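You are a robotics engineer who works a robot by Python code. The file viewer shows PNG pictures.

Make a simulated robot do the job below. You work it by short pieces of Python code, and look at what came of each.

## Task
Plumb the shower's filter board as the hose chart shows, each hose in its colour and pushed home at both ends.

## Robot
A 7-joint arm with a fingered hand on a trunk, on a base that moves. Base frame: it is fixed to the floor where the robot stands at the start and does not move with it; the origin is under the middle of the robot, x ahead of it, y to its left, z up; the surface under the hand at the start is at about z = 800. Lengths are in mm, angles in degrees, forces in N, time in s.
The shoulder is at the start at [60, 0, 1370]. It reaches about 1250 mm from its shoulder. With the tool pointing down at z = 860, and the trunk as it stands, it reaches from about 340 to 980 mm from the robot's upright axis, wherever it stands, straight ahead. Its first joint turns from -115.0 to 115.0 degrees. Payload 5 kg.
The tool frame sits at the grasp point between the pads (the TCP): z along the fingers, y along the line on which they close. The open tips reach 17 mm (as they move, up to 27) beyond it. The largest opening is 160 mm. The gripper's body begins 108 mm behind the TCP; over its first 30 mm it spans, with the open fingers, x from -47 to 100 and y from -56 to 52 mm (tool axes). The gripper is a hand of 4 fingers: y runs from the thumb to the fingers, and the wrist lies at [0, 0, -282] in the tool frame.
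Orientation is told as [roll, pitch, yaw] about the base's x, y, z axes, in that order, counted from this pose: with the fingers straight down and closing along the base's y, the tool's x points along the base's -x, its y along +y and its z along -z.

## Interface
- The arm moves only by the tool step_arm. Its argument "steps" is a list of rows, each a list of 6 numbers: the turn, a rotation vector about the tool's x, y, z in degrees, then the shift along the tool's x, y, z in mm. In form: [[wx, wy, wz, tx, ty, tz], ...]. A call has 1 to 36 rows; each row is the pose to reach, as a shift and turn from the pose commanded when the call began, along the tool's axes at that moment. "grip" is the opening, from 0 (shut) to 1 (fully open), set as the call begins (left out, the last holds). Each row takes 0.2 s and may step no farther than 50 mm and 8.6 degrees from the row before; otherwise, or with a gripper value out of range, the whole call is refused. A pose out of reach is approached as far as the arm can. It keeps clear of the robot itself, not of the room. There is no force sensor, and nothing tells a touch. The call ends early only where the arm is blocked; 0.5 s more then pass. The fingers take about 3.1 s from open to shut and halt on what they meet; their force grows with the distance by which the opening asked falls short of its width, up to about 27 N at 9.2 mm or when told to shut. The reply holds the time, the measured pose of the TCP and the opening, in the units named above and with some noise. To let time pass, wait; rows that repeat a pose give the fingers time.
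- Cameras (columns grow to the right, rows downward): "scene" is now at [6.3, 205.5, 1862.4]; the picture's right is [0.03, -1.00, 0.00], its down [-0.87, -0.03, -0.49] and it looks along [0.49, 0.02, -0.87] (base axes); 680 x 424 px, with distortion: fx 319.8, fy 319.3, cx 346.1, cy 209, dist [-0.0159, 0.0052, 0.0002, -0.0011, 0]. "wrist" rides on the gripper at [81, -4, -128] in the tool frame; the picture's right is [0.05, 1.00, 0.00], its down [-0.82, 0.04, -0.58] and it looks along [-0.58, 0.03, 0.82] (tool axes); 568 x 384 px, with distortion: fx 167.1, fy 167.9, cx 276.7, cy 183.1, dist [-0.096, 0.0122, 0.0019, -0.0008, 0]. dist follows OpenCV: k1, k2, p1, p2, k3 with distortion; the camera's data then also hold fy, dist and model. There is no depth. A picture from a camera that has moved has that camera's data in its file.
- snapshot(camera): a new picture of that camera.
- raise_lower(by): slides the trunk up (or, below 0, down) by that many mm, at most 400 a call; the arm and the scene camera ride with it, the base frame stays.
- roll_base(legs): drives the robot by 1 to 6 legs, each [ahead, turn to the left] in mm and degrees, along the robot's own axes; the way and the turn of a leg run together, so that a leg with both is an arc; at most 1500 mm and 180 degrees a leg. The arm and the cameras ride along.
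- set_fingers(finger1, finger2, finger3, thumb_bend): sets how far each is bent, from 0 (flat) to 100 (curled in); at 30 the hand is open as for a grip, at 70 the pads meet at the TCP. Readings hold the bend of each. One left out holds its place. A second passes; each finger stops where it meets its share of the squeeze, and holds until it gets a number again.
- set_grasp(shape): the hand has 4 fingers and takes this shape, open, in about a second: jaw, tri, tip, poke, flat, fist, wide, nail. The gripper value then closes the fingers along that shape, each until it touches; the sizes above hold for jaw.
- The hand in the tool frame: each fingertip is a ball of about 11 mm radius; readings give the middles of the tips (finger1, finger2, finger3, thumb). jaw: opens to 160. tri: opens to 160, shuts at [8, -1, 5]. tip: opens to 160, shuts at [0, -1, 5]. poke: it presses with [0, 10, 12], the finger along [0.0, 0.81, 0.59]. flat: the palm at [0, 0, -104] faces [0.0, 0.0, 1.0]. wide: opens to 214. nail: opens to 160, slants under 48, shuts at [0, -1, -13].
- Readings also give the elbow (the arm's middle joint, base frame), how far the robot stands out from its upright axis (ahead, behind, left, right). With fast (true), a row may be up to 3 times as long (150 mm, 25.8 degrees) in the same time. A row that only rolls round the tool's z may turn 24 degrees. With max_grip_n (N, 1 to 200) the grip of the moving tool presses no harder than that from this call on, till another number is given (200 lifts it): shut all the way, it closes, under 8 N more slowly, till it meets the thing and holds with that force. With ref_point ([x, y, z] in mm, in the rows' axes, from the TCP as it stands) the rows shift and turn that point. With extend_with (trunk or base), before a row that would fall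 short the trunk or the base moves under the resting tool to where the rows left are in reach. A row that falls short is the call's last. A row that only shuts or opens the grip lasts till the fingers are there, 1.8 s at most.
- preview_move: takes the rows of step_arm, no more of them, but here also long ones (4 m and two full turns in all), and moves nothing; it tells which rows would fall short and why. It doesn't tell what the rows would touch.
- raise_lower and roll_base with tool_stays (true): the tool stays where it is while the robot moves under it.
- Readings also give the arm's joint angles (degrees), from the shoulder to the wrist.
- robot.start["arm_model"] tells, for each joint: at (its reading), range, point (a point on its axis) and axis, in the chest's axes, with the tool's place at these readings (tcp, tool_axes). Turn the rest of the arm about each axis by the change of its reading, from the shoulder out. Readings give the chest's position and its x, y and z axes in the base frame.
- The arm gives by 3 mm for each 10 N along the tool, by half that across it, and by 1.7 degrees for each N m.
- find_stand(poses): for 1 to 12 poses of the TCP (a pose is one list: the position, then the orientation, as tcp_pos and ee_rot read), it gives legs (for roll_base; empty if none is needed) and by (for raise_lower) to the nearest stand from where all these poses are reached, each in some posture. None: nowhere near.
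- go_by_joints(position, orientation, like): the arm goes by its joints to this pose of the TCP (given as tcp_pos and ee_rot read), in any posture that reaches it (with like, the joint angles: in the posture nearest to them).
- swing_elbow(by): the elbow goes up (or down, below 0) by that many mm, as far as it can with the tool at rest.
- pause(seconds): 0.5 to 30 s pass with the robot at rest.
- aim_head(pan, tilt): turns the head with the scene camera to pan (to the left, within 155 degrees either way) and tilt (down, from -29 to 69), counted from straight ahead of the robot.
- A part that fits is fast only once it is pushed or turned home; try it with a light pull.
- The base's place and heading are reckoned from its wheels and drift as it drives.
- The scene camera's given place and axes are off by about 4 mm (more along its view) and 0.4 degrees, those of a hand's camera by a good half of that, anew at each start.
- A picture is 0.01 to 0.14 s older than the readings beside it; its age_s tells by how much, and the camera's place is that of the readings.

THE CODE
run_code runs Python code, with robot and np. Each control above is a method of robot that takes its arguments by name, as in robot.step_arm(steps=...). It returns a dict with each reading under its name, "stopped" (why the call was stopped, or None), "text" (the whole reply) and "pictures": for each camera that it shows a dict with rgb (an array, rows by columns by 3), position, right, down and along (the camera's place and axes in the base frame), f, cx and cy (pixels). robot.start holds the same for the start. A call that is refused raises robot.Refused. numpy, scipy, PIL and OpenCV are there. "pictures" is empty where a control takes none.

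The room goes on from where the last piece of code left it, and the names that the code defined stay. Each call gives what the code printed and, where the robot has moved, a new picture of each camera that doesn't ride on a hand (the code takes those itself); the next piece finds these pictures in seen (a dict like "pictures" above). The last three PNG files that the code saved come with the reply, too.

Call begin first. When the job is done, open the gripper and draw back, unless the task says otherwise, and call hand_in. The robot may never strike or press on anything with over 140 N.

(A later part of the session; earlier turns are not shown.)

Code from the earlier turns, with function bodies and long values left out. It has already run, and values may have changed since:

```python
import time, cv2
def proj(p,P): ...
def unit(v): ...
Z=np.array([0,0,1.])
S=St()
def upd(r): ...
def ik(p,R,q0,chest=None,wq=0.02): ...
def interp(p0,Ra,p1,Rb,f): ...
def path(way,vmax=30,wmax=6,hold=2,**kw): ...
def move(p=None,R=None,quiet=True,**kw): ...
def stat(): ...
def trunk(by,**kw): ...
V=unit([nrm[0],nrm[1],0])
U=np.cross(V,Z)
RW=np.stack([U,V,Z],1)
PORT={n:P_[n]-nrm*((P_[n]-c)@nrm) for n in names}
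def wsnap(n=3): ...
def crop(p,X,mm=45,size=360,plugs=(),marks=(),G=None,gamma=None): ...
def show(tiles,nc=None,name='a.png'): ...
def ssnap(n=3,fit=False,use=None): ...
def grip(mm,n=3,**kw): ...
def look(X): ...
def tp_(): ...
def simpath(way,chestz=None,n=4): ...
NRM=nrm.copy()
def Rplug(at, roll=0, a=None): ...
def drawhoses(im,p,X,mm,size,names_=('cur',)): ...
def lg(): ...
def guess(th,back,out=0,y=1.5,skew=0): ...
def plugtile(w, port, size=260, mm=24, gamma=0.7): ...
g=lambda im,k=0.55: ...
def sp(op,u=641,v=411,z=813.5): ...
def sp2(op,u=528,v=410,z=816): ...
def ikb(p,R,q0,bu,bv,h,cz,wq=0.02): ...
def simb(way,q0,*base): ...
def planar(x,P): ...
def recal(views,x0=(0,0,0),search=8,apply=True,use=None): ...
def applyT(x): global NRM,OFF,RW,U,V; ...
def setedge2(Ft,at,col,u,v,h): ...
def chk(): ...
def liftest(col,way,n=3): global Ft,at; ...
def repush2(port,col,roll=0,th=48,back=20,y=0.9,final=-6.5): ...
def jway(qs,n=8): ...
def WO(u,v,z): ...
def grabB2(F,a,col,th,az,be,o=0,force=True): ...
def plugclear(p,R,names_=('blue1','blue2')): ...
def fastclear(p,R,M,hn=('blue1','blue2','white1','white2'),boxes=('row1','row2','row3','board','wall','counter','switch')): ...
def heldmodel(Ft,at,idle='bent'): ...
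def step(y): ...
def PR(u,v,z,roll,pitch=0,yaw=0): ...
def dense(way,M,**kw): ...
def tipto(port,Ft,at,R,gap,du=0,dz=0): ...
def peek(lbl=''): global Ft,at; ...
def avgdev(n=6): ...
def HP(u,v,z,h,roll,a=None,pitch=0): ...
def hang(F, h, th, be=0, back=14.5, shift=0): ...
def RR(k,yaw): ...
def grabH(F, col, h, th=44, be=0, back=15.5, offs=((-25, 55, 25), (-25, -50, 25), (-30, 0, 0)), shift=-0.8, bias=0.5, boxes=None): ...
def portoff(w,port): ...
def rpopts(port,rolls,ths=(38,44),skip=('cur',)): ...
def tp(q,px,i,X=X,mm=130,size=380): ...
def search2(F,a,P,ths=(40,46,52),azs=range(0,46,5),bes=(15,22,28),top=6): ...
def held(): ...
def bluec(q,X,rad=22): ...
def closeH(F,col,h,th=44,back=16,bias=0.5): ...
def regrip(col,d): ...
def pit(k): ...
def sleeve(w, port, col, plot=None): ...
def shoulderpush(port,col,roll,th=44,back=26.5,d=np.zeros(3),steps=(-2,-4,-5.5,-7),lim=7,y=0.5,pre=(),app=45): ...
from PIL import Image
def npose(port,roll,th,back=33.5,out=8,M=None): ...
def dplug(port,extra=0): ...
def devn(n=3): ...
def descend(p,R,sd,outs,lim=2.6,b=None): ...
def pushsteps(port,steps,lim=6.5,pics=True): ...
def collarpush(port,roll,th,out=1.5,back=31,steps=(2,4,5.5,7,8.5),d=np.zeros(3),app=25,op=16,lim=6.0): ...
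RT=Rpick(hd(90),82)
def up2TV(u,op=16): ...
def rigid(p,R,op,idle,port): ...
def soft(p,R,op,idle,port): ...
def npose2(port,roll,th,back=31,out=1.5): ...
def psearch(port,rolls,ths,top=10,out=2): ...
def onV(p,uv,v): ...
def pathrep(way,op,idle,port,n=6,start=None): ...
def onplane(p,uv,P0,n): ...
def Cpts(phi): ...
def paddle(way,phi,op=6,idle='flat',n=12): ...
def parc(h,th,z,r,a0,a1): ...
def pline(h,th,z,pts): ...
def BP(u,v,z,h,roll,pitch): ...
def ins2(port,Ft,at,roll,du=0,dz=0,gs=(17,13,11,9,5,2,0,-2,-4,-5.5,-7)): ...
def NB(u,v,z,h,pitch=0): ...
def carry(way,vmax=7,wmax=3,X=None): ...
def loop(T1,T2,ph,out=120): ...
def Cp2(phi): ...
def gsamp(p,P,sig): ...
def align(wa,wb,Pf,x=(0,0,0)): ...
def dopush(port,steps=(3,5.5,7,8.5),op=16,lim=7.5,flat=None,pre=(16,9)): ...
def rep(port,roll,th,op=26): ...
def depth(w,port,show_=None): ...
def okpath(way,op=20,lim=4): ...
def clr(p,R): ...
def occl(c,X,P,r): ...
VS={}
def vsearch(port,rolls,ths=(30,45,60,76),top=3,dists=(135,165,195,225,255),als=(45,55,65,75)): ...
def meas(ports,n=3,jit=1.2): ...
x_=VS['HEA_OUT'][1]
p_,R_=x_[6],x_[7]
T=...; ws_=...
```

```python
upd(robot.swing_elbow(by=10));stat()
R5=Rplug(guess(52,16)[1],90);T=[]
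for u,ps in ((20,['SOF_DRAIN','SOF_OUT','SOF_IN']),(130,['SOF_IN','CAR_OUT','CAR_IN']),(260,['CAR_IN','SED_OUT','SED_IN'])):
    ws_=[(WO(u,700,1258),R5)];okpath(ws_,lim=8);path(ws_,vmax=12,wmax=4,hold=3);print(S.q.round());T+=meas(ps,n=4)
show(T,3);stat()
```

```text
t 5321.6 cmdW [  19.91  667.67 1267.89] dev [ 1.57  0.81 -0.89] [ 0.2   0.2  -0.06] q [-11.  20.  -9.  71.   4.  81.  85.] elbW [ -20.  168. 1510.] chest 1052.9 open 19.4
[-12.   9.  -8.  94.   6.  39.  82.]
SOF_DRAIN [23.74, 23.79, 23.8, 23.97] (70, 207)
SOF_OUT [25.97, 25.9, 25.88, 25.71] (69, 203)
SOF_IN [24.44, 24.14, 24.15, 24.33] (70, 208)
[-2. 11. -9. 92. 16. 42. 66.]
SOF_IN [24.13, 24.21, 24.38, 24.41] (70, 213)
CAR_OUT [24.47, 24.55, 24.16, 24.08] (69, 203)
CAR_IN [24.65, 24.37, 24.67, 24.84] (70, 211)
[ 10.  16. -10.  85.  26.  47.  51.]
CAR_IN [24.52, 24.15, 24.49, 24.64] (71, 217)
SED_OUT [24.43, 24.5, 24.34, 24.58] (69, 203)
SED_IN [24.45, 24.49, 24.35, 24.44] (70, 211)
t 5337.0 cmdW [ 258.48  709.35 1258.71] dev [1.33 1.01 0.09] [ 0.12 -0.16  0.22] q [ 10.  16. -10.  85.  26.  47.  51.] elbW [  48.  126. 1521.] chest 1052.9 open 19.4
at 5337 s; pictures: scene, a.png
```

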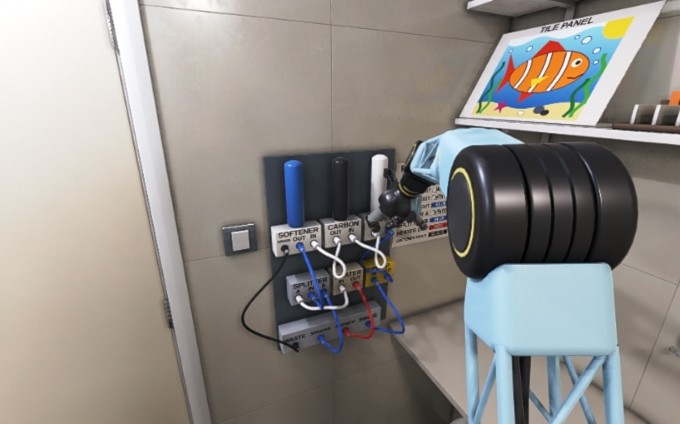

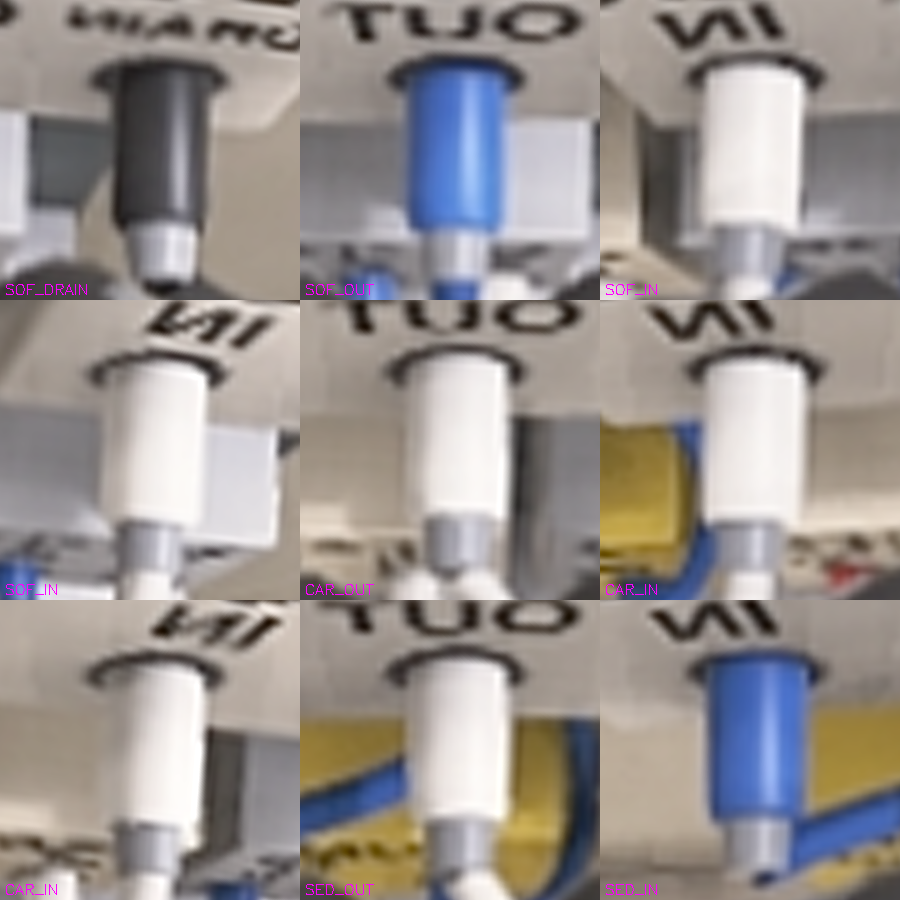

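```python
def psearch2(port,rolls,ths,top=8,op=16,out=1.0):
    o=[]
    for roll in rolls:
        for th in ths:
            p,R,sd=npose2(port,roll,th,31,out)
            rg=min([rigid(p,R,op,'flat',port),rigid(p,R,8,'bent',port),rigid(p+NRM*3,R,9,'flat',port)],key=lambda x:x[1])
            if rg[1]<-1.5: continue
            sf=min([soft(p,R,op,'flat',port),soft(p,R,8,'bent',port)],key=lambda x:x[1])
            if sf[1]<-9: continue
            best=None
            for nm,d in (('side',unit(sd-0.2*NRM)),('z',-R[:,2]),('V',-NRM),('zV',unit(-R[:,2]-NRM))):
                c=[min(rigid(p+d*k,R,op,'flat',port),soft(p+d*k,R,op,'flat',port),key=lambda x:x[1]) for k in (8,16,26,38,52,70,90,115,140)];c=min(c,key=lambda x:x[1])
                if best is None or c[1]>best[1][1]: best=(nm,c)
            o.append((min(rg[1],4)+0.4*min(sf[1],3)+0.4*min(best[1][1],3),roll,th,rg,sf,best))
    for x in sorted(o,key=lambda x:-x[0])[:top]: print(port,x[1:])
psearch2('SOF_OUT',list(range(80,101,4))+list(range(135,186,10)),(25,32,40))
psearch2('HEA_OUT',list(range(-40,181,10)),(20,28,36,44))
```

```text
SOF_OUT (145, 25, ('th/SOF_DRAIN', 11.2), ('th/black', 6.2), ('z', ('th/blue1', 3.3)))
SOF_OUT (145, 32, ('th/SOF_DRAIN', 9.6), ('th/black', 3.9), ('z', ('th/blue1', 4.9)))
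SOF_OUT (155, 32, ('f1/cans', 10), ('th/blue1', 8.2), ('z', ('th/blue1', 3.9)))
SOF_OUT (155, 40, ('f1/cans', 6), ('th/black', 6.8), ('z', ('th/blue1', 5.9)))
SOF_OUT (165, 32, ('f1/cans', 10), ('th/blue1', 7.7), ('z', ('th/blue1', 3.0)))
SOF_OUT (165, 40, ('f1/cans', 6), ('th/blue1', 8.0), ('z', ('th/blue1', 4.9)))
SOF_OUT (175, 40, ('f1/cans', 6), ('th/blue1', 7.7), ('z', ('th/blue1', 4.1)))
SOF_OUT (185, 40, ('f1/cans', 7), ('th/blue1', 7.4), ('z', ('th/blue1', 3.3)))
HEA_OUT (50, 20, ('f1/row2', 15), ('f1/blue3', 0.7), ('V', ('f2/red', 1.6)))
HEA_OUT (-10, 28, ('f1/row3', 13), ('th/blue4', 0.0), ('z', ('f1/blue3', 0.2)))
HEA_OUT (10, 20, ('th/row2', 16), ('f1/blue3', -0.2), ('zV', ('f2/red', -0.2)))
HEA_OUT (40, 36, ('th/row2', 15), ('f1/blue3', -0.4), ('V', ('f2/red', 0.0)))
HEA_OUT (130, 20, ('th/HEA_IN', 10.2), ('th/white3', -0.7), ('zV', ('th/red', -0.5)))
HEA_OUT (0, 20, ('th/row2', 16), ('f3/red', -2.1), ('z', ('f3/red', 0.4)))
HEA_OUT (50, 28, ('f1/row2', 13), ('f3/blue3', -0.1), ('V', ('f3/blue3', -2.2)))
HEA_OUT (40, 28, ('th/row2', 16), ('f1/blue3', -4.1), ('zV', ('f3/blue3', 1.2)))
at 5337 s; pictures: none, as the robot has not moved
```

```python
pC,RC,sdC=npose2('SOF_OUT',153,34,31,0.5);zt=RC[:,2]
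ws_=[(WO(60,640,1300),interp(S.cp,S.cR,pC,RC,0.4)[1]),(pC-zt*115+Z*15,RC),(pC-zt*70,RC),(pC-zt*25,RC)]
pathrep(ws_+[(pC,RC)],18,'flat','SOF_OUT');simpath(ws_+[(pC,RC)],900)
grip(18,2);okpath(ws_[:2],lim=5);path(ws_[:1],vmax=15,wmax=5,hold=0);trunk(-150,tool_stays=True);path(ws_[1:2],vmax=12,wmax=5,hold=2);stat()
```

```text
[  59.  648. 1300.] ('f2/SED_OUT', 38.1) ('th/white2', 32.2)
[ -41.  632. 1267.] ('th/SOF_DRAIN', 83.8) ('th/blue1', 59.3)
[ -19.  670. 1240.] ('th/SOF_DRAIN', 43.1) ('th/blue1', 33.1)
[   4.  707. 1229.] ('th/SOF_DRAIN', 14.5) ('th/blue1', 6.4)
[  16.  728. 1223.] ('th/SOF_DRAIN', 13.6) ('th/blue1', 4.9)
[  59.  648. 1300.] [-17.  -1.  -8.  86. -22.  50.  85.] 0.0 elb [ -14.   -7. 1400.] wr [ -18.  448. 1483.]
[ -41.  632. 1267.] [-35.  -4.  -6. 107. -82.  51. 118.] 0.0 elb [ -16.  -29. 1401.] wr [-181.  398. 1338.]
[ -19.  670. 1240.] [-31.   0.  -6. 106. -85.  46. 122.] 0.0 elb [ -28.    1. 1399.] wr [-159.  436. 1311.]
[   4.  707. 1229.] [-27.   4.  -6. 104. -87.  42. 123.] 0.0 elb [ -35.   32. 1395.] wr [-137.  473. 1300.]
[  16.  728. 1223.] [-26.   6.  -6. 102. -87.  40. 123.] 0.0 elb [ -39.   50. 1392.] wr [-124.  494. 1294.]
t 5346.8 cmdW [ -41.12  632.24 1266.8 ] dev [0.06 1.24 0.2 ] [ 0.23 -0.07  0.22] q [-17.  -4.  11. 108. -82.  49. 119.] elbW [ -25.  -30. 1405.] chest 904.0 open 18.1
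at 5347 s; pictures: scene
```

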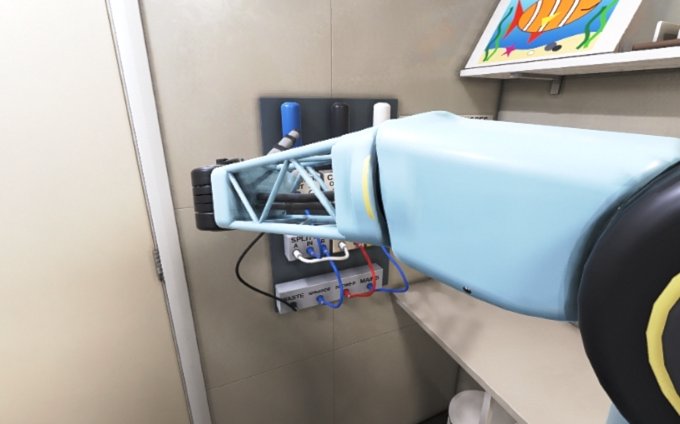

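```python
path(ws_[2:4],vmax=7,hold=0);path([(pC-zt*4,RC)],vmax=3,hold=3);stat();print(tp_());w=wsnap(4);print(depth(w,'SOF_OUT'),depth(w,'SOF_DRAIN'))
show([crop(w,PORT['SOF_OUT']-NRM*25,65,700,plugs=[dplug('SOF_OUT',1.5)],gamma=0.8),plugtile(w,'SOF_OUT',700)],2,'a.png')
```

```text
t 5353.2 cmdW [  14.19  724.35 1223.91] dev [ 1.34  0.98 -1.11] [ 0.37 -0.05  0.08] q [-13.   6.   7. 103. -90.  41. 125.] elbW [ -28.   48. 1396.] chest 904.0 open 18.1
[30.4, 124.7, -14.9] [0.3, 18.5, 5.3] [-29.2, 123.6, -13.3] [-0.3, -22.0, 4.7] open 18.1 bend [1.0, 66.0, 1.0, 65.0]
(26.02, 55, 178) (23.82, 47, 149)
at 5353 s; pictures: scene, a.png
```

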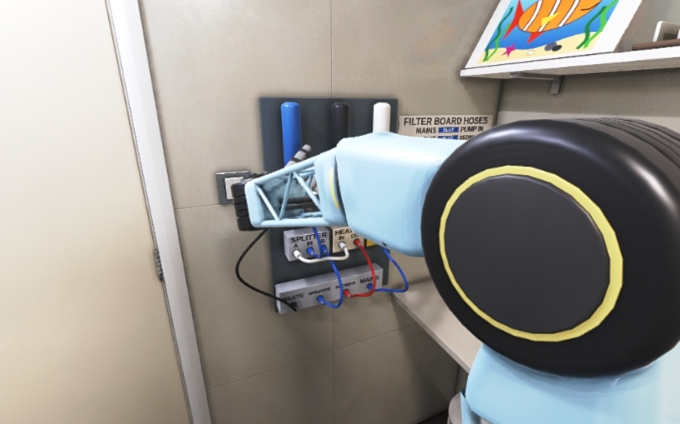

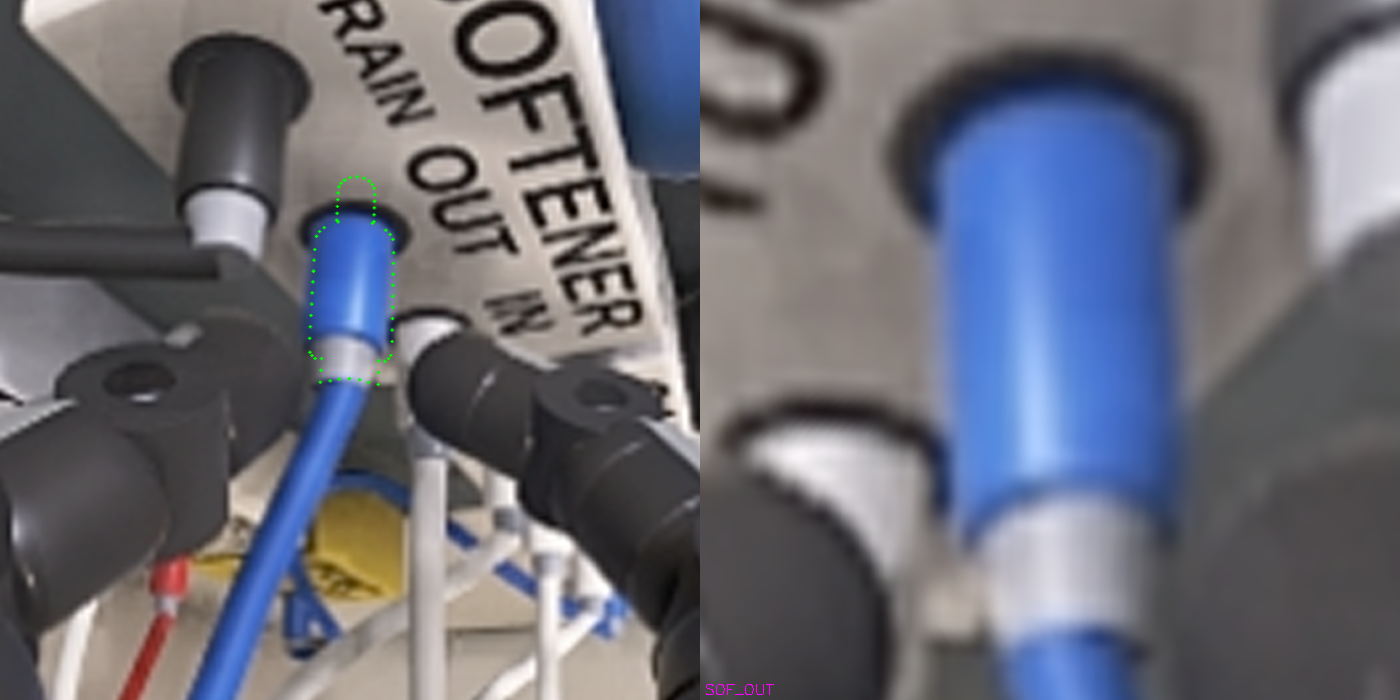

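```python
pC=pC-RC[:,1]*1.0+NRM*0.5;move(pC,RC,vmax=3,hold=3)
T=dopush('SOF_OUT',steps=(3,5.5,7,8.5,9.7),op=16,pre=(16,9),flat=dict(finger1=0),lim=10);show(T,4,'a.png')
print(depth(wsnap(5),'SOF_OUT'))
```

```text
grip [30.1, 95.2, 3.9] [-0.4, 12.2, 4.8] [-30.3, 94.0, 5.5] [0.0, -15.6, 3.7] open 9.4 bend [27.0, 70.0, 26.0, 68.0] [-0.1 -0.3  0. ]
flat [29.8, 126.0, -16.2] [-0.4, 12.2, 4.8] [-30.3, 94.0, 5.5] [-0.5, -15.8, 3.6] open 132.7 bend [0.0, 70.0, 26.0, 67.0]
3 [ 0.9 -2.  -2.1] [ 0.4 -0.  -0. ] [-0.4 12.2  4.8] [ -0.5 -15.8   3.6]
5.5 [ 0.4 -3.9 -0.9] [0.3 0.  0. ] [-0.4 12.2  4.8] [ -0.5 -15.8   3.6]
7 [ 0.4 -5.  -0.4] [ 0.1  0.1 -0.2] [-0.4 12.2  4.8] [  0.1 -16.6   2.5]
8.5 [ 0.8 -6.8 -0.5] [ 0.1  0.1 -0.2] [-0.4 12.2  4.8] [  0.1 -16.6   2.5]
9.7 [ 0.7 -7.7 -0.4] [ 0.1  0.1 -0.2] [-0.4 12.2  4.8] [  0.1 -16.6   2.5]
(25.22, 56, 174)
at 5367 s; pictures: scene, a.png
```

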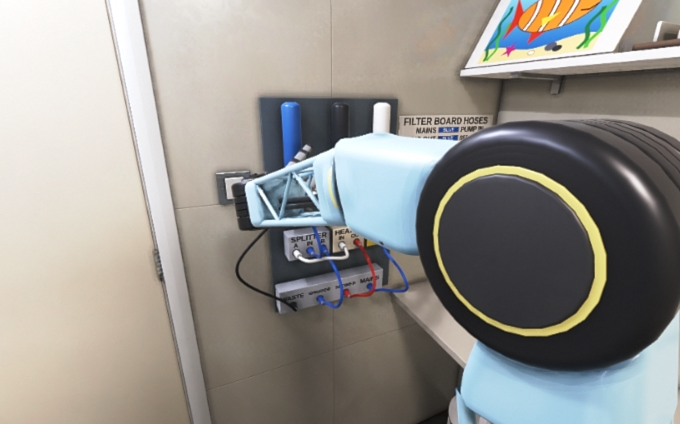

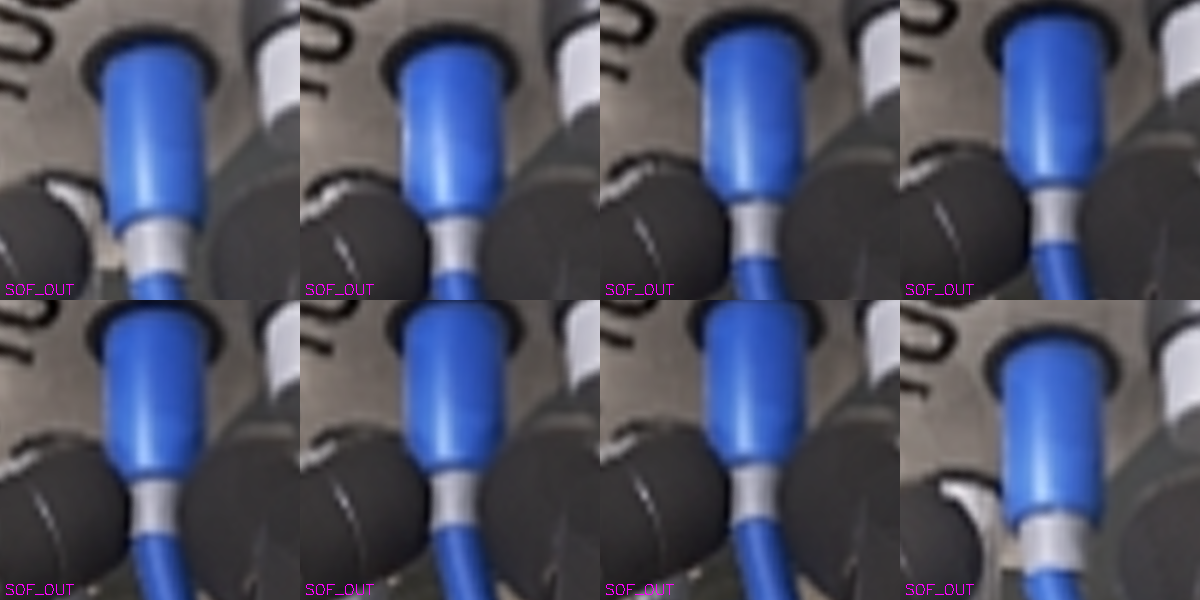

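```python
move(pC+NRM*1.0,RC,vmax=3,hold=3)
T=dopush('SOF_OUT',steps=(4,7,9,10.3,11.3),op=16,pre=(16,9),flat=dict(finger1=0),lim=11);show(T,4,'a.png')
meas(['SOF_OUT'],jit=0.6);
```

```text
grip [29.9, 95.3, 4.9] [0.2, 13.1, 5.2] [-30.4, 94.0, 4.3] [0.7, -16.3, 4.3] open 9.4 bend [27.0, 69.0, 28.0, 68.0] [ 0.1 -0.2  0. ]
flat [30.1, 124.3, -15.4] [0.2, 13.1, 5.2] [-30.4, 94.0, 4.3] [0.7, -16.3, 4.3] open 130.6 bend [0.0, 69.0, 28.0, 68.0]
4 [ 0.9 -1.4 -1.5] [ 0.1  0.1 -0.1] [ 0.2 13.1  5.2] [  0.7 -16.3   4.3]
7 [ 1.6 -4.8 -0. ] [ 0.2 -0.  -0.3] [ 0.2 13.1  5.2] [ -0.3 -15.2   3.3]
9 [ 1.9 -6.5  0.3] [ 0.  -0.  -0.3] [ 0.2 13.1  5.2] [ -0.3 -15.2   3.3]
10.3 [ 1.9 -7.5  0.1] [ 0.1  0.  -0.3] [ 0.2 13.1  5.2] [ -0.3 -15.2   3.3]
11.3 [-0.1 -9.2 -0.4] [-0.1  0.2 -0.2] [ 0.2 13.1  5.2] [ -0.3 -15.2   3.3]
SOF_OUT [24.82, 24.75, 24.8] (56, 173)
at 5383 s; pictures: scene, a.png
```

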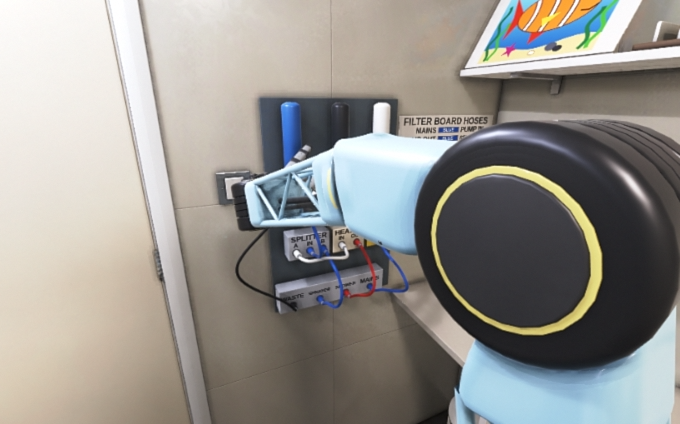

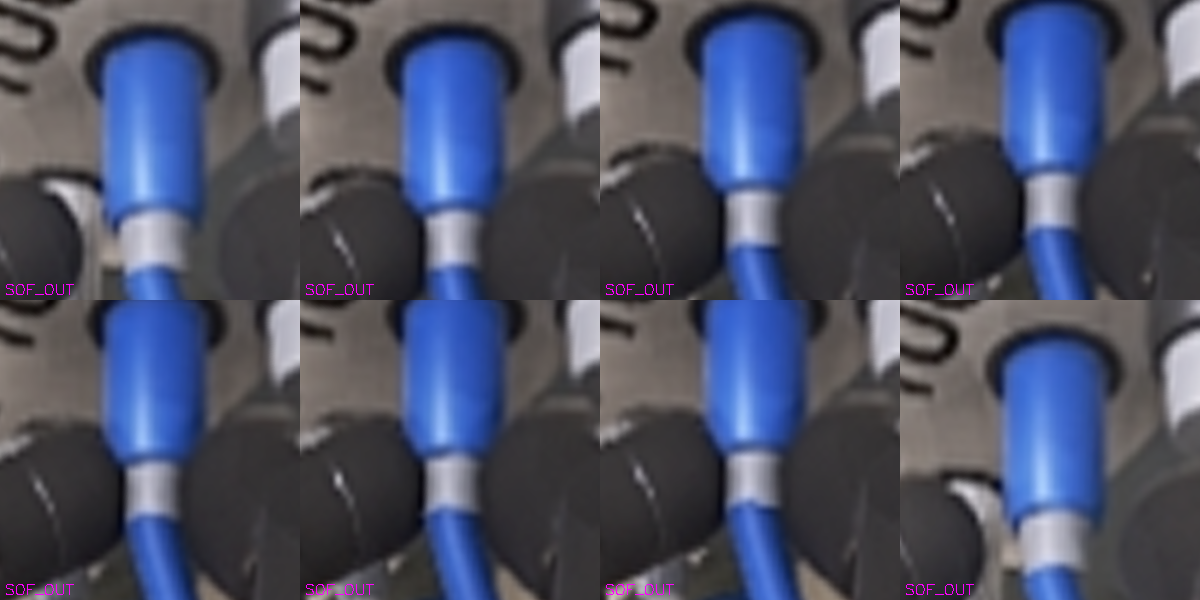

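```python
path([ws_[3]],vmax=4,hold=0);path([ws_[2],ws_[1]],vmax=8,hold=0)
w2=[(WO(30,640,1295),interp(S.cp,S.cR,S.cp,R5,0.7)[1]),(WO(20,700,1258),R5)];okpath(w2,lim=8);path(w2,vmax=12,wmax=5,hold=3);stat()
show(meas(['SOF_DRAIN','SOF_OUT','SOF_IN'],n=4))
w2=[(WO(100,610,1300),R5),(WO(250,560,1260),R5)];okpath(w2,lim=8);path(w2,vmax=15,hold=2)
look(WO(220,720,1030));s=ssnap(4);Xb=WO(220,720,1030);im=crop(s,Xb,230,900,gamma=0.8);drawhoses(im,s,Xb,230,900,('blue3','blue4','red','white3'));Image.fromarray(im).save('b.png');stat()
```

```text
t 5392.9 cmdW [  18.82  708.44 1258.  ] dev [ 0.88  1.49 -1.2 ] [ 0.12 -0.16  0.12] q [-7.  9. -3. 75.  3. 57. 86.] elbW [ -13.   79. 1394.] chest 904.3 open 18.6
SOF_DRAIN [23.87, 24.24, 23.83, 23.97] (70, 207)
SOF_OUT [24.89, 25.57, 25.09, 25.46] (69, 203)
SOF_IN [24.69, 24.23, 24.4, 24.38] (70, 208)
t 5401.0 cmdW [ 248.82  568.44 1260.  ] dev [ 0.6   1.02 -1.7 ] [ 0.12 -0.16  0.12] q [  9.   1. -15.  85.  22.  62.  54.] elbW [   9.    7. 1402.] chest 904.3 open 18.6
at 5401 s; pictures: scene, a.png, b.png
```

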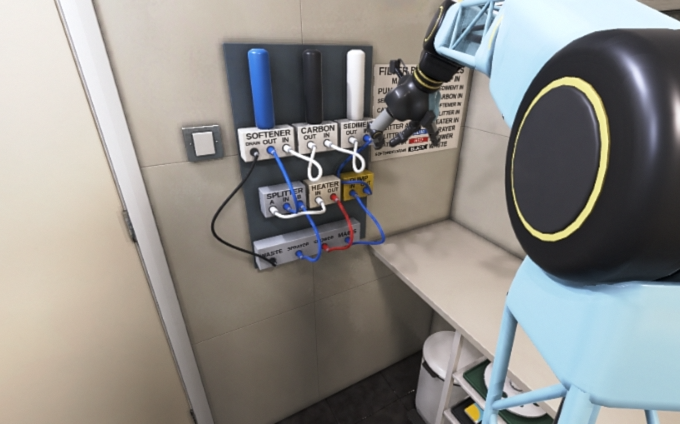

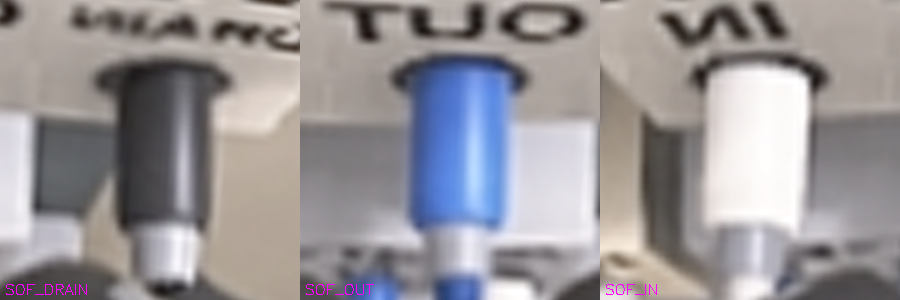

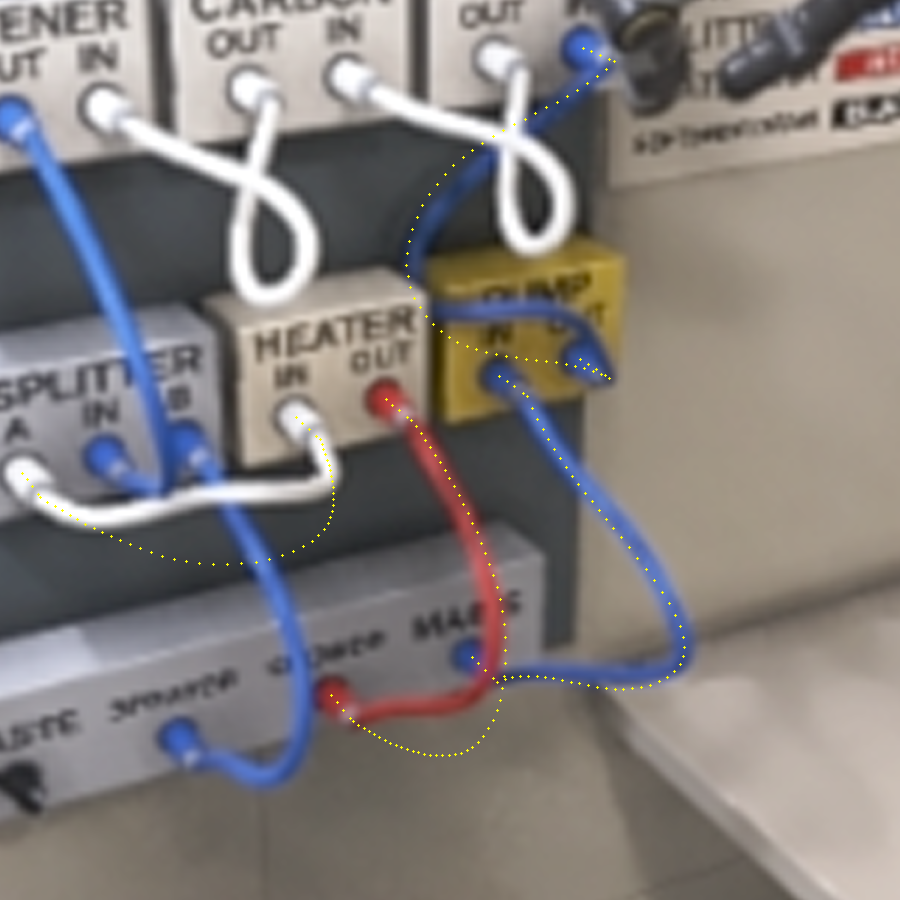

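```python
for roll,th in ((40,36),(45,30),(50,22),(55,24),(60,24)):
    pC,RC,sdC=npose2('HEA_OUT',roll,th,31,0.5);print(roll,th,rigid(pC,RC,8,'bent','HEA_OUT'),soft(pC,RC,8,'bent','HEA_OUT'))
    way=[(pC-NRM*90+sdC*25,RC),(pC-NRM*30+sdC*12,RC),(pC,RC)];pathrep(way,18,'flat','HEA_OUT',n=8,start=(pC-NRM*170+sdC*40,RC))
    print(ik(pC,RC,np.array([15,20,0,100,70,30,20.]))[0].round())
```

```text
40 36 ('th/row2', 18) ('f1/blue3', -0.8)
[ 221.  638. 1067.] ('f2/PUMP_IN', 81.8) ('f3/blue3', 2.5)
[ 211.  698. 1059.] ('f2/PUMP_IN', 35.5) ('f3/blue3', -5.3)
[ 201.  728. 1052.] ('th/row2', 18) ('f2/blue3', -0.4)
[25. 21.  0. 99. 83. 55. 33.]
45 30 ('th/row2', 18) ('f1/blue3', 1.1)
[ 219.  638. 1069.] ('f2/PUMP_IN', 81.9) ('f3/blue3', 2.1)
[ 209.  698. 1060.] ('f2/PUMP_IN', 35.0) ('f3/blue3', -10.0)
[ 201.  728. 1052.] ('th/row2', 19) ('f3/blue3', -2.5)
[ 23.  19.   0. 104.  91.  49.  23.]
50 22 ('f1/row2', 15) ('f1/blue3', 1.1)
[ 216.  638. 1070.] ('f2/PUMP_IN', 82.1) ('f3/blue3', 3.1)
[ 208.  698. 1060.] ('f2/PUMP_IN', 35.0) ('f3/blue3', -12.5)
[ 200.  728. 1051.] ('th/HEA_IN', 18.9) ('f3/blue3', -4.4)
[ 21.  17.  -0. 110. 105.  44.   6.]
55 24 ('f1/row2', 10) ('f3/blue3', 5.8)
[ 215.  638. 1072.] ('f2/PUMP_IN', 82.6) ('f3/blue3', 11.6)
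[ 207.  698. 1061.] ('f2/PUMP_IN', 34.0) ('f3/blue3', -14.3)
[ 200.  728. 1052.] ('th/HEA_IN', 16.9) ('f3/blue3', -14.6)
[ 21.  16.   0. 109. 101.  41.   6.]
60 24 ('f1/row2', 7) ('f3/blue3', -1.1)
[ 213.  638. 1073.] ('f2/PUMP_IN', 83.2) ('f3/blue3', 20.0)
[ 206.  698. 1062.] ('f1/PUMP_OUT', 29.1) ('f3/blue3', -7.8)
[ 200.  728. 1052.] ('f1/PUMP_OUT', 10.4) ('f3/blue3', -13.6)
[ 20.  15.  -0. 109. 100.  38.   2.]
at 5401 s; pictures: none, as the robot has not moved
```

```python
res=[]
for roll in (15,22,28,34,40):
    for th in (30,38,44):
        for lift in (0,8,16):
            pC,RC,sdC=npose2('HEA_OUT',roll,th,31,0.5)
            way=[(pC-NRM*170+sdC*lift*2,RC),(pC-NRM*90+sdC*lift*1.5,RC),(pC-NRM*30+sdC*lift,RC),(pC,RC)];c=[]
            for (a_,_),(b_,_) in zip(way[:-1],way[1:]):
                c+=[soft(a_+(b_-a_)*f,RC,18,'flat','HEA_OUT') for f in np.linspace(0,1,7)[1:]]
            c=min(c,key=lambda x:x[1]);b_=soft(pC,RC,8,'bent','HEA_OUT');res.append((min(c[1],b_[1]),roll,th,lift,c,b_,rigid(pC+NRM*3,RC,8,'bent','HEA_OUT')))
for r_ in sorted(res,key=lambda x:-x[0])[:8]: print(r_)
```

```text
(-1.5, 40, 38, 0, ('f2/blue3', -1.5), ('f1/blue3', 0.2), ('th/row2', 15))
(-1.5, 40, 38, 8, ('f2/blue3', -1.5), ('f1/blue3', 0.2), ('th/row2', 15))
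(-2.0, 34, 38, 8, ('f1/blue3', 0.2), ('f1/blue3', -2.0), ('th/row2', 15))
(-2.0, 34, 38, 16, ('f2/blue3', 0.3), ('f1/blue3', -2.0), ('th/row2', 15))
(-2.3, 28, 44, 16, ('f2/blue3', -1.7), ('f1/blue3', -2.3), ('th/row2', 15))
(-3.4, 40, 30, 0, ('f1/blue3', -0.6), ('f1/blue3', -3.4), ('th/row2', 15))
(-3.4, 40, 30, 8, ('f2/blue3', 3.0), ('f1/blue3', -3.4), ('th/row2', 15))
(-3.4, 40, 30, 16, ('f3/blue3', -2.7), ('f1/blue3', -3.4), ('th/row2', 15))
at 5401 s; pictures: none, as the robot has not moved
```

```python
pC,RC,sdC=npose2('HEA_OUT',36,37,31,0.5)
w2=[(WO(235,545,1160),interp(S.cp,S.cR,pC,RC,0.7)[1]),(pC-NRM*170+sdC*24,RC)]
wayH=[(pC-NRM*90+sdC*18,RC),(pC-NRM*30+sdC*12,RC),(pC-NRM*5+sdC*2,RC)]
pathrep(w2+wayH,18,'flat','HEA_OUT');simpath(w2+wayH);okpath(w2,lim=8)
path(w2,vmax=15,wmax=5,hold=0);path(wayH[:1],vmax=8,hold=0);path(wayH[1:],vmax=4,hold=3);stat();print(tp_());w=wsnap(4);print(depth(w,'HEA_OUT'),depth(w,'PUMP_IN'))
show([crop(w,PORT['HEA_OUT']-NRM*25,65,700,plugs=[dplug('HEA_OUT',0.7)],gamma=0.8),plugtile(w,'HEA_OUT',700)],2,'a.png')
```

```text
[ 234.  553. 1160.] ('f2/SED_OUT', 149.3) ('th/white2', 65.8)
[ 221.  558. 1065.] ('f1/PUMP_OUT', 157.7) ('f1/blue3', 54.1)
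[ 216.  638. 1062.] ('f2/PUMP_IN', 84.1) ('f3/blue3', 8.0)
[ 211.  698. 1058.] ('f2/PUMP_IN', 36.6) ('f3/blue3', 3.7)
[ 203.  723. 1053.] ('th/row2', 23) ('f2/blue3', 0.8)
[ 234.  553. 1160.] [ 20.   3. -16. 103.  63.  66.  41.] 0.0 elb [  28.   16. 1400.] wr [ 344.  342. 1310.]
[ 221.  558. 1065.] [ 23.  10. -16. 115.  81.  70.  29.] 0.0 elb [  59.   61. 1389.] wr [ 358.  333. 1164.]
[ 216.  638. 1062.] [ 18.  16. -15. 107.  85.  67.  32.] 0.0 elb [  72.  113. 1373.] wr [ 353.  413. 1161.]
[ 211.  698. 1058.] [ 15.  21. -15. 101.  86.  65.  34.] 0.0 elb [  80.  153. 1357.] wr [ 348.  473. 1157.]
[ 203.  723. 1053.] [ 14.  23. -15.  99.  87.  63.  35.] 0.0 elb [  80.  170. 1349.] wr [ 340.  498. 1152.]
t 5413.3 cmdW [ 203.23  723.36 1052.64] dev [ 2.27  1.1  -1.24] [-0.1   0.07  0.33] q [ 12.  23. -17.  98.  88.  64.  35.] elbW [  82.  176. 1345.] chest 903.8 open 18.6
[30.0, 125.5, -15.0] [0.9, 20.3, 6.4] [-29.8, 125.0, -15.1] [0.1, -23.6, 3.6] open 18.6 bend [1.0, 65.0, 1.0, 65.0]
(24.97, 57, 177) (nan, 47, 141)
at 5413 s; pictures: scene, a.png
```

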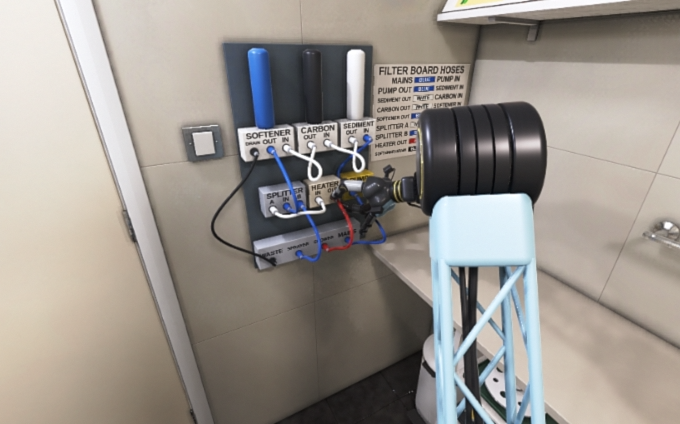

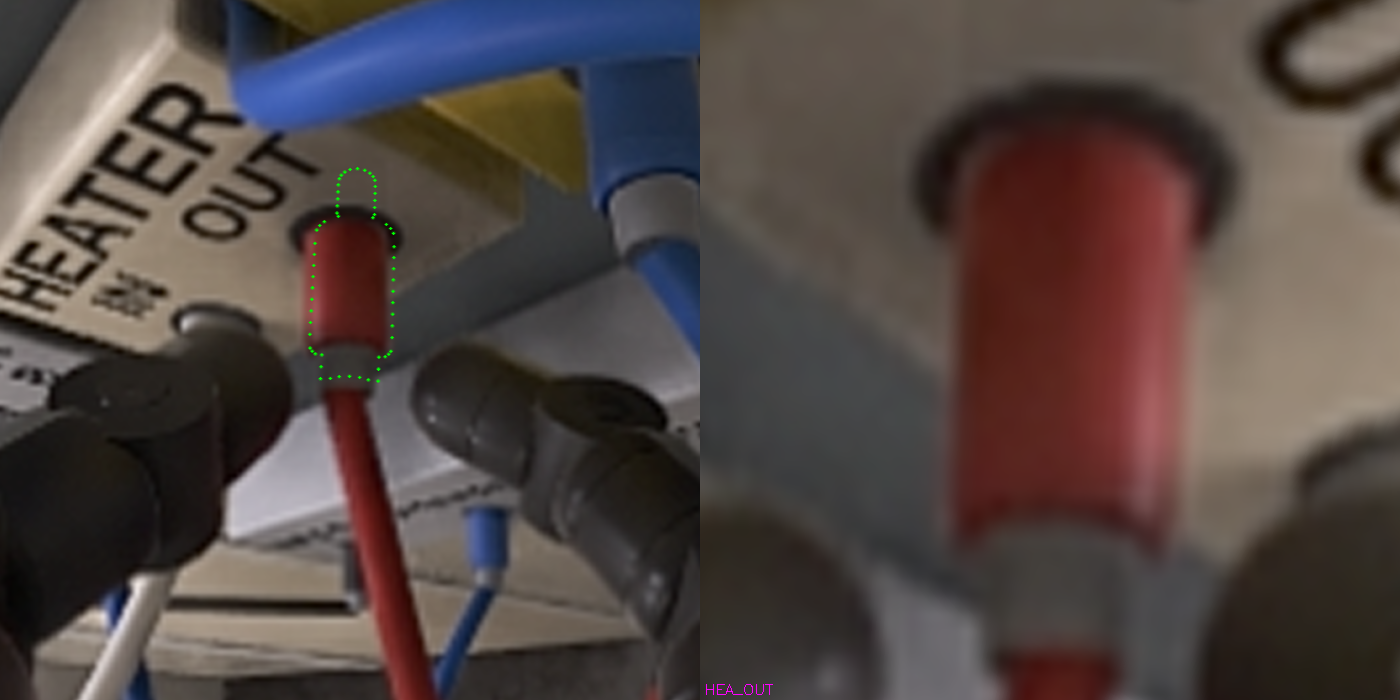

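```python
move(pC-RC[:,1]*0.6-sdC*0.8,RC,vmax=3,hold=3);print(depth(wsnap(4),'HEA_OUT'))
T=dopush('HEA_OUT',steps=(3,5.5,7.5,9,10),op=16,pre=(16,9),flat=dict(finger1=0),lim=10.5);show(T,4,'a.png')
meas(['HEA_OUT'],jit=0.6);
```

```text
(25.26, 58, 172)
grip [30.0, 95.1, 4.9] [-0.1, 12.1, 5.4] [-29.5, 94.4, 4.6] [-0.1, -15.7, 4.1] open 8.6 bend [27.0, 70.0, 27.0, 68.0] [ 0.1 -0.1  0. ]
flat [29.7, 120.8, -11.5] [-0.1, 12.1, 5.4] [-29.5, 94.4, 4.6] [-0.1, -15.7, 4.1] open 126.1 bend [3.0, 70.0, 27.0, 68.0]
3 [ 1.8 -1.9 -2. ] [-0.2  0.   0.4] [-0.1 12.1  5.4] [ -0.2 -15.6   3.3]
5.5 [ 0.5 -3.2 -0.8] [-0.2  0.   0.4] [-0.1 12.1  5.4] [ -0.2 -15.6   3.3]
7.5 [ 1.9 -5.1 -0.3] [-0.2  0.1  0.4] [-0.1 12.1  5.4] [ -0.2 -15.6   3.3]
9 [ 2.  -6.4 -0.3] [-0.2  0.1  0.4] [-0.1 12.1  5.4] [ -0.2 -15.6   3.3]
10 [ 2.  -7.  -0.2] [-0.3  0.   0.2] [-0.1 12.1  5.4] [ -0.2 -15.6   3.3]
HEA_OUT [24.23, 24.47, 24.32] (58, 172)
at 5429 s; pictures: scene, a.png
```

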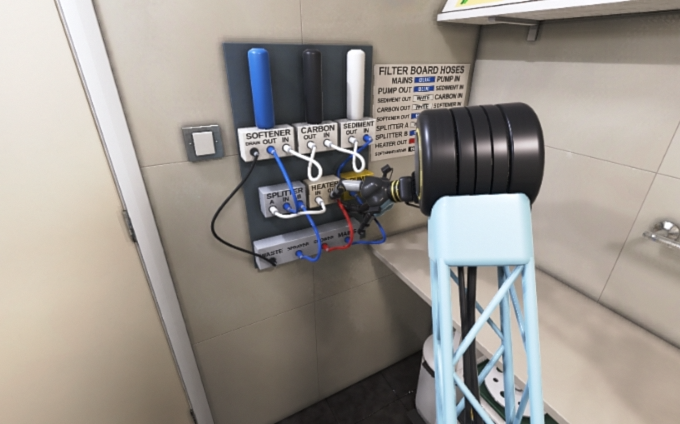

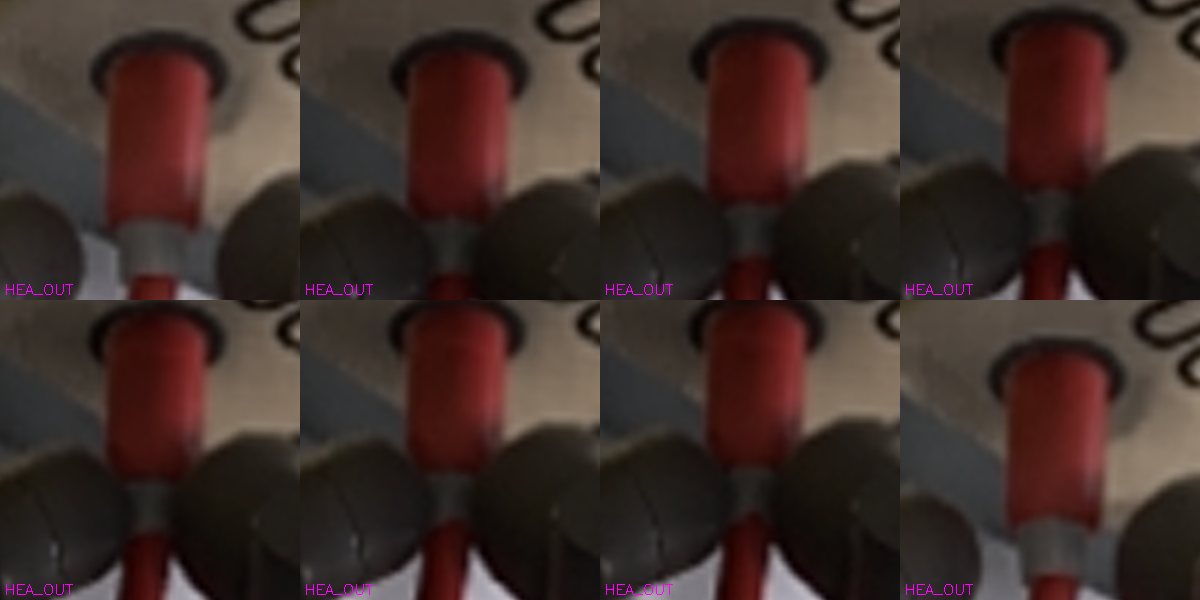

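```python
path([wayH[2],wayH[1]],vmax=4,hold=0);path([wayH[0],w2[1]],vmax=8,hold=1);print(tp_())
for port in ('PUMP_IN','PUMP_OUT','MAINS'): VS[port]=vsearch(port,(15,40,70),ths=(30,45,60),top=4,dists=(135,165,195),als=(60,70))
```

```text
[29.9, 124.5, -14.1] [0.4, 21.3, 5.4] [-29.7, 125.2, -14.6] [0.3, -22.4, 4.2] open 19.7 bend [1.0, 65.0, 1.0, 65.0]
PUMP_OUT (140.0, 40, 30, 60, 348, 11) [330. 767. 936.] ['z', 'U']
PUMP_OUT (140.0, 40, 60, 70, 0, 17) [329. 712. 950.] ['z', 'U']
PUMP_OUT (140.0, 40, 60, 70, 12, 15) [326. 711. 976.] ['z', 'U']
PUMP_OUT (140.0, 40, 60, 70, 24, 11) [ 318.  711. 1001.] ['z', 'U']
at 5436 s; pictures: scene
```

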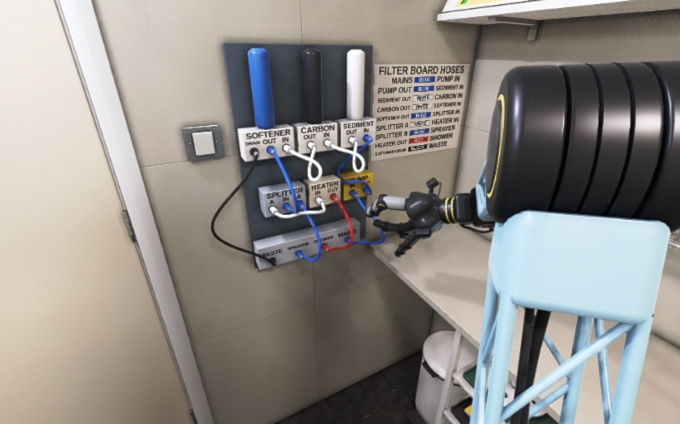

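```python
R6=Rplug(guess(58,16)[1],40)
w2=[(WO(330,560,1060),R6),(WO(390,640,1010),R6),(WO(380,700,965),R6),(WO(342,706,948),R6)]
pathrep(w2,20,'flat','SED_IN');simpath(w2);okpath(w2,lim=10)
path(w2[:3],vmax=12,wmax=4,hold=0);path(w2[3:],vmax=6,hold=3);stat()
show(meas(['PUMP_OUT','PUMP_IN','HEA_OUT','MAINS'],n=4))
```

```text
[ 329.  568. 1060.] ('th/PUMP_OUT', 147.8) ('f1/blue3', 60.0)
[ 389.  648. 1010.] ('th/PUMP_OUT', 86.5) ('th/blue3', 72.7)
[379. 708. 965.] ('th/PUMP_OUT', 48.0) ('th/blue4', 46.7)
[341. 714. 948.] ('th/PUMP_OUT', 31.5) ('th/blue3', 28.8)
[ 329.  568. 1060.] [ 26.  27. -20.  85.  63.  93.  40.] 0.0 elb [ 144.  164. 1330.] wr [ 512.  419. 1213.]
[ 389.  648. 1010.] [ 28.  40. -20.  69.  67.  94.  43.] 0.0 elb [ 203.  235. 1257.] wr [ 572.  499. 1163.]
[379. 708. 965.] [ 26.  46. -20.  64.  70.  91.  44.] 0.0 elb [ 211.  274. 1218.] wr [ 562.  559. 1118.]
[341. 714. 948.] [ 23.  44. -20.  70.  70.  87.  42.] 0.0 elb [ 188.  275. 1233.] wr [ 524.  565. 1101.]
t 5444.9 cmdW [340.82 714.44 948.  ] dev [ 0.58  1.97 -1.2 ] [ 0.3   0.12 -0.06] q [ 23.  44. -20.  70.  70.  87.  41.] elbW [ 191.  278. 1233.] chest 901.5 open 19.7
PUMP_OUT [23.9, 23.96, 23.91, 23.99] (70, 149)
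PUMP_IN [23.53, 24.01, 24.06, 24.19] (75, 197)
HEA_OUT [21.65, 20.97, 22.7, 21.72] (79, 263)
MAINS [24.33, 24.25, 24.21, 24.23] (79, 272)
at 5447 s; pictures: scene, a.png
```

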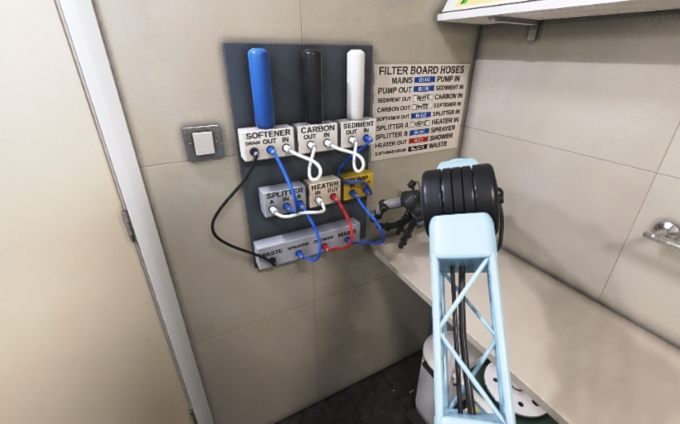

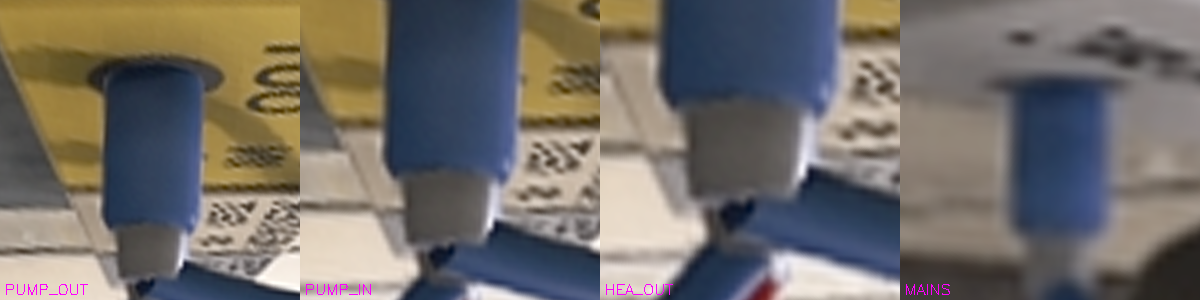

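```python
path([w2[2],w2[1]],vmax=8,hold=0)
R7=Rplug(guess(35,16)[1],85)
w3=[(WO(380,570,1080),R7),(WO(440,590,1230),R7)];pathrep(w3,20,'flat','SED_IN');okpath(w3,lim=20);path(w3,vmax=15,wmax=4,hold=3);stat()
wc=wsnap(6)
vw=PORT['SOF_IN']@V+55
def frontview(p,u0,u1,z0,z1,v,res=0.4):
    uu=np.arange(u0,u1,res);zz=np.arange(z1,z0,-res);G=np.stack(np.meshgrid(uu,zz),-1).reshape(-1,2)
    uv=proj(p,np.c_[G[:,0],np.full(len(G),v),G[:,1]]@RW.T).reshape(len(zz),len(uu),2).astype(np.float32)
    return cv2.remap(p['rgb'],uv[...,0],uv[...,1],cv2.INTER_CUBIC)
Image.fromarray(frontview(wc,350,720,1130,1470,vw)).save('a.png')
w3=[(WO(330,500,1050),R7),(WO(300,430,900),Rplug(guess(70,16)[1],85))];pathrep(w3,150,'both','SED_IN');simpath(w3)
```

```text
[ 379.  578. 1080.] ('th/PUMP_OUT', 93.0) ('th/blue3', 78.7)
[ 439.  598. 1230.] ('wrist/shelf', 120) ('th/white2', 123.8)
t 5456.8 cmdW [ 438.82  598.44 1230.  ] dev [ 1.98  1.6  -1.5 ] [0.14 0.09 0.12] q [ 19.  15. -29.  80.  60.  63.  22.] elbW [  78.   97. 1375.] chest 901.9 open 19.7
[ 329.  508. 1050.] ('th/SED_OUT', 147.3) ('th/white2', 95.9)
[299. 438. 900.] ('f3/counter', 65) ('th/red', 110.9)
[ 329.  508. 1050.] [ 12.   2. -29. 118.  70.  45.  -3.] 0.0 elb [  22.    2. 1400.] wr [ 343.  277. 1210.]
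[299. 438. 900.] [  7.   8. -29. 117.  30.  47.  29.] 0.0 elb [  33.   60. 1390.] wr [ 322.  341. 1163.]
at 5457 s; pictures: scene, a.png
```

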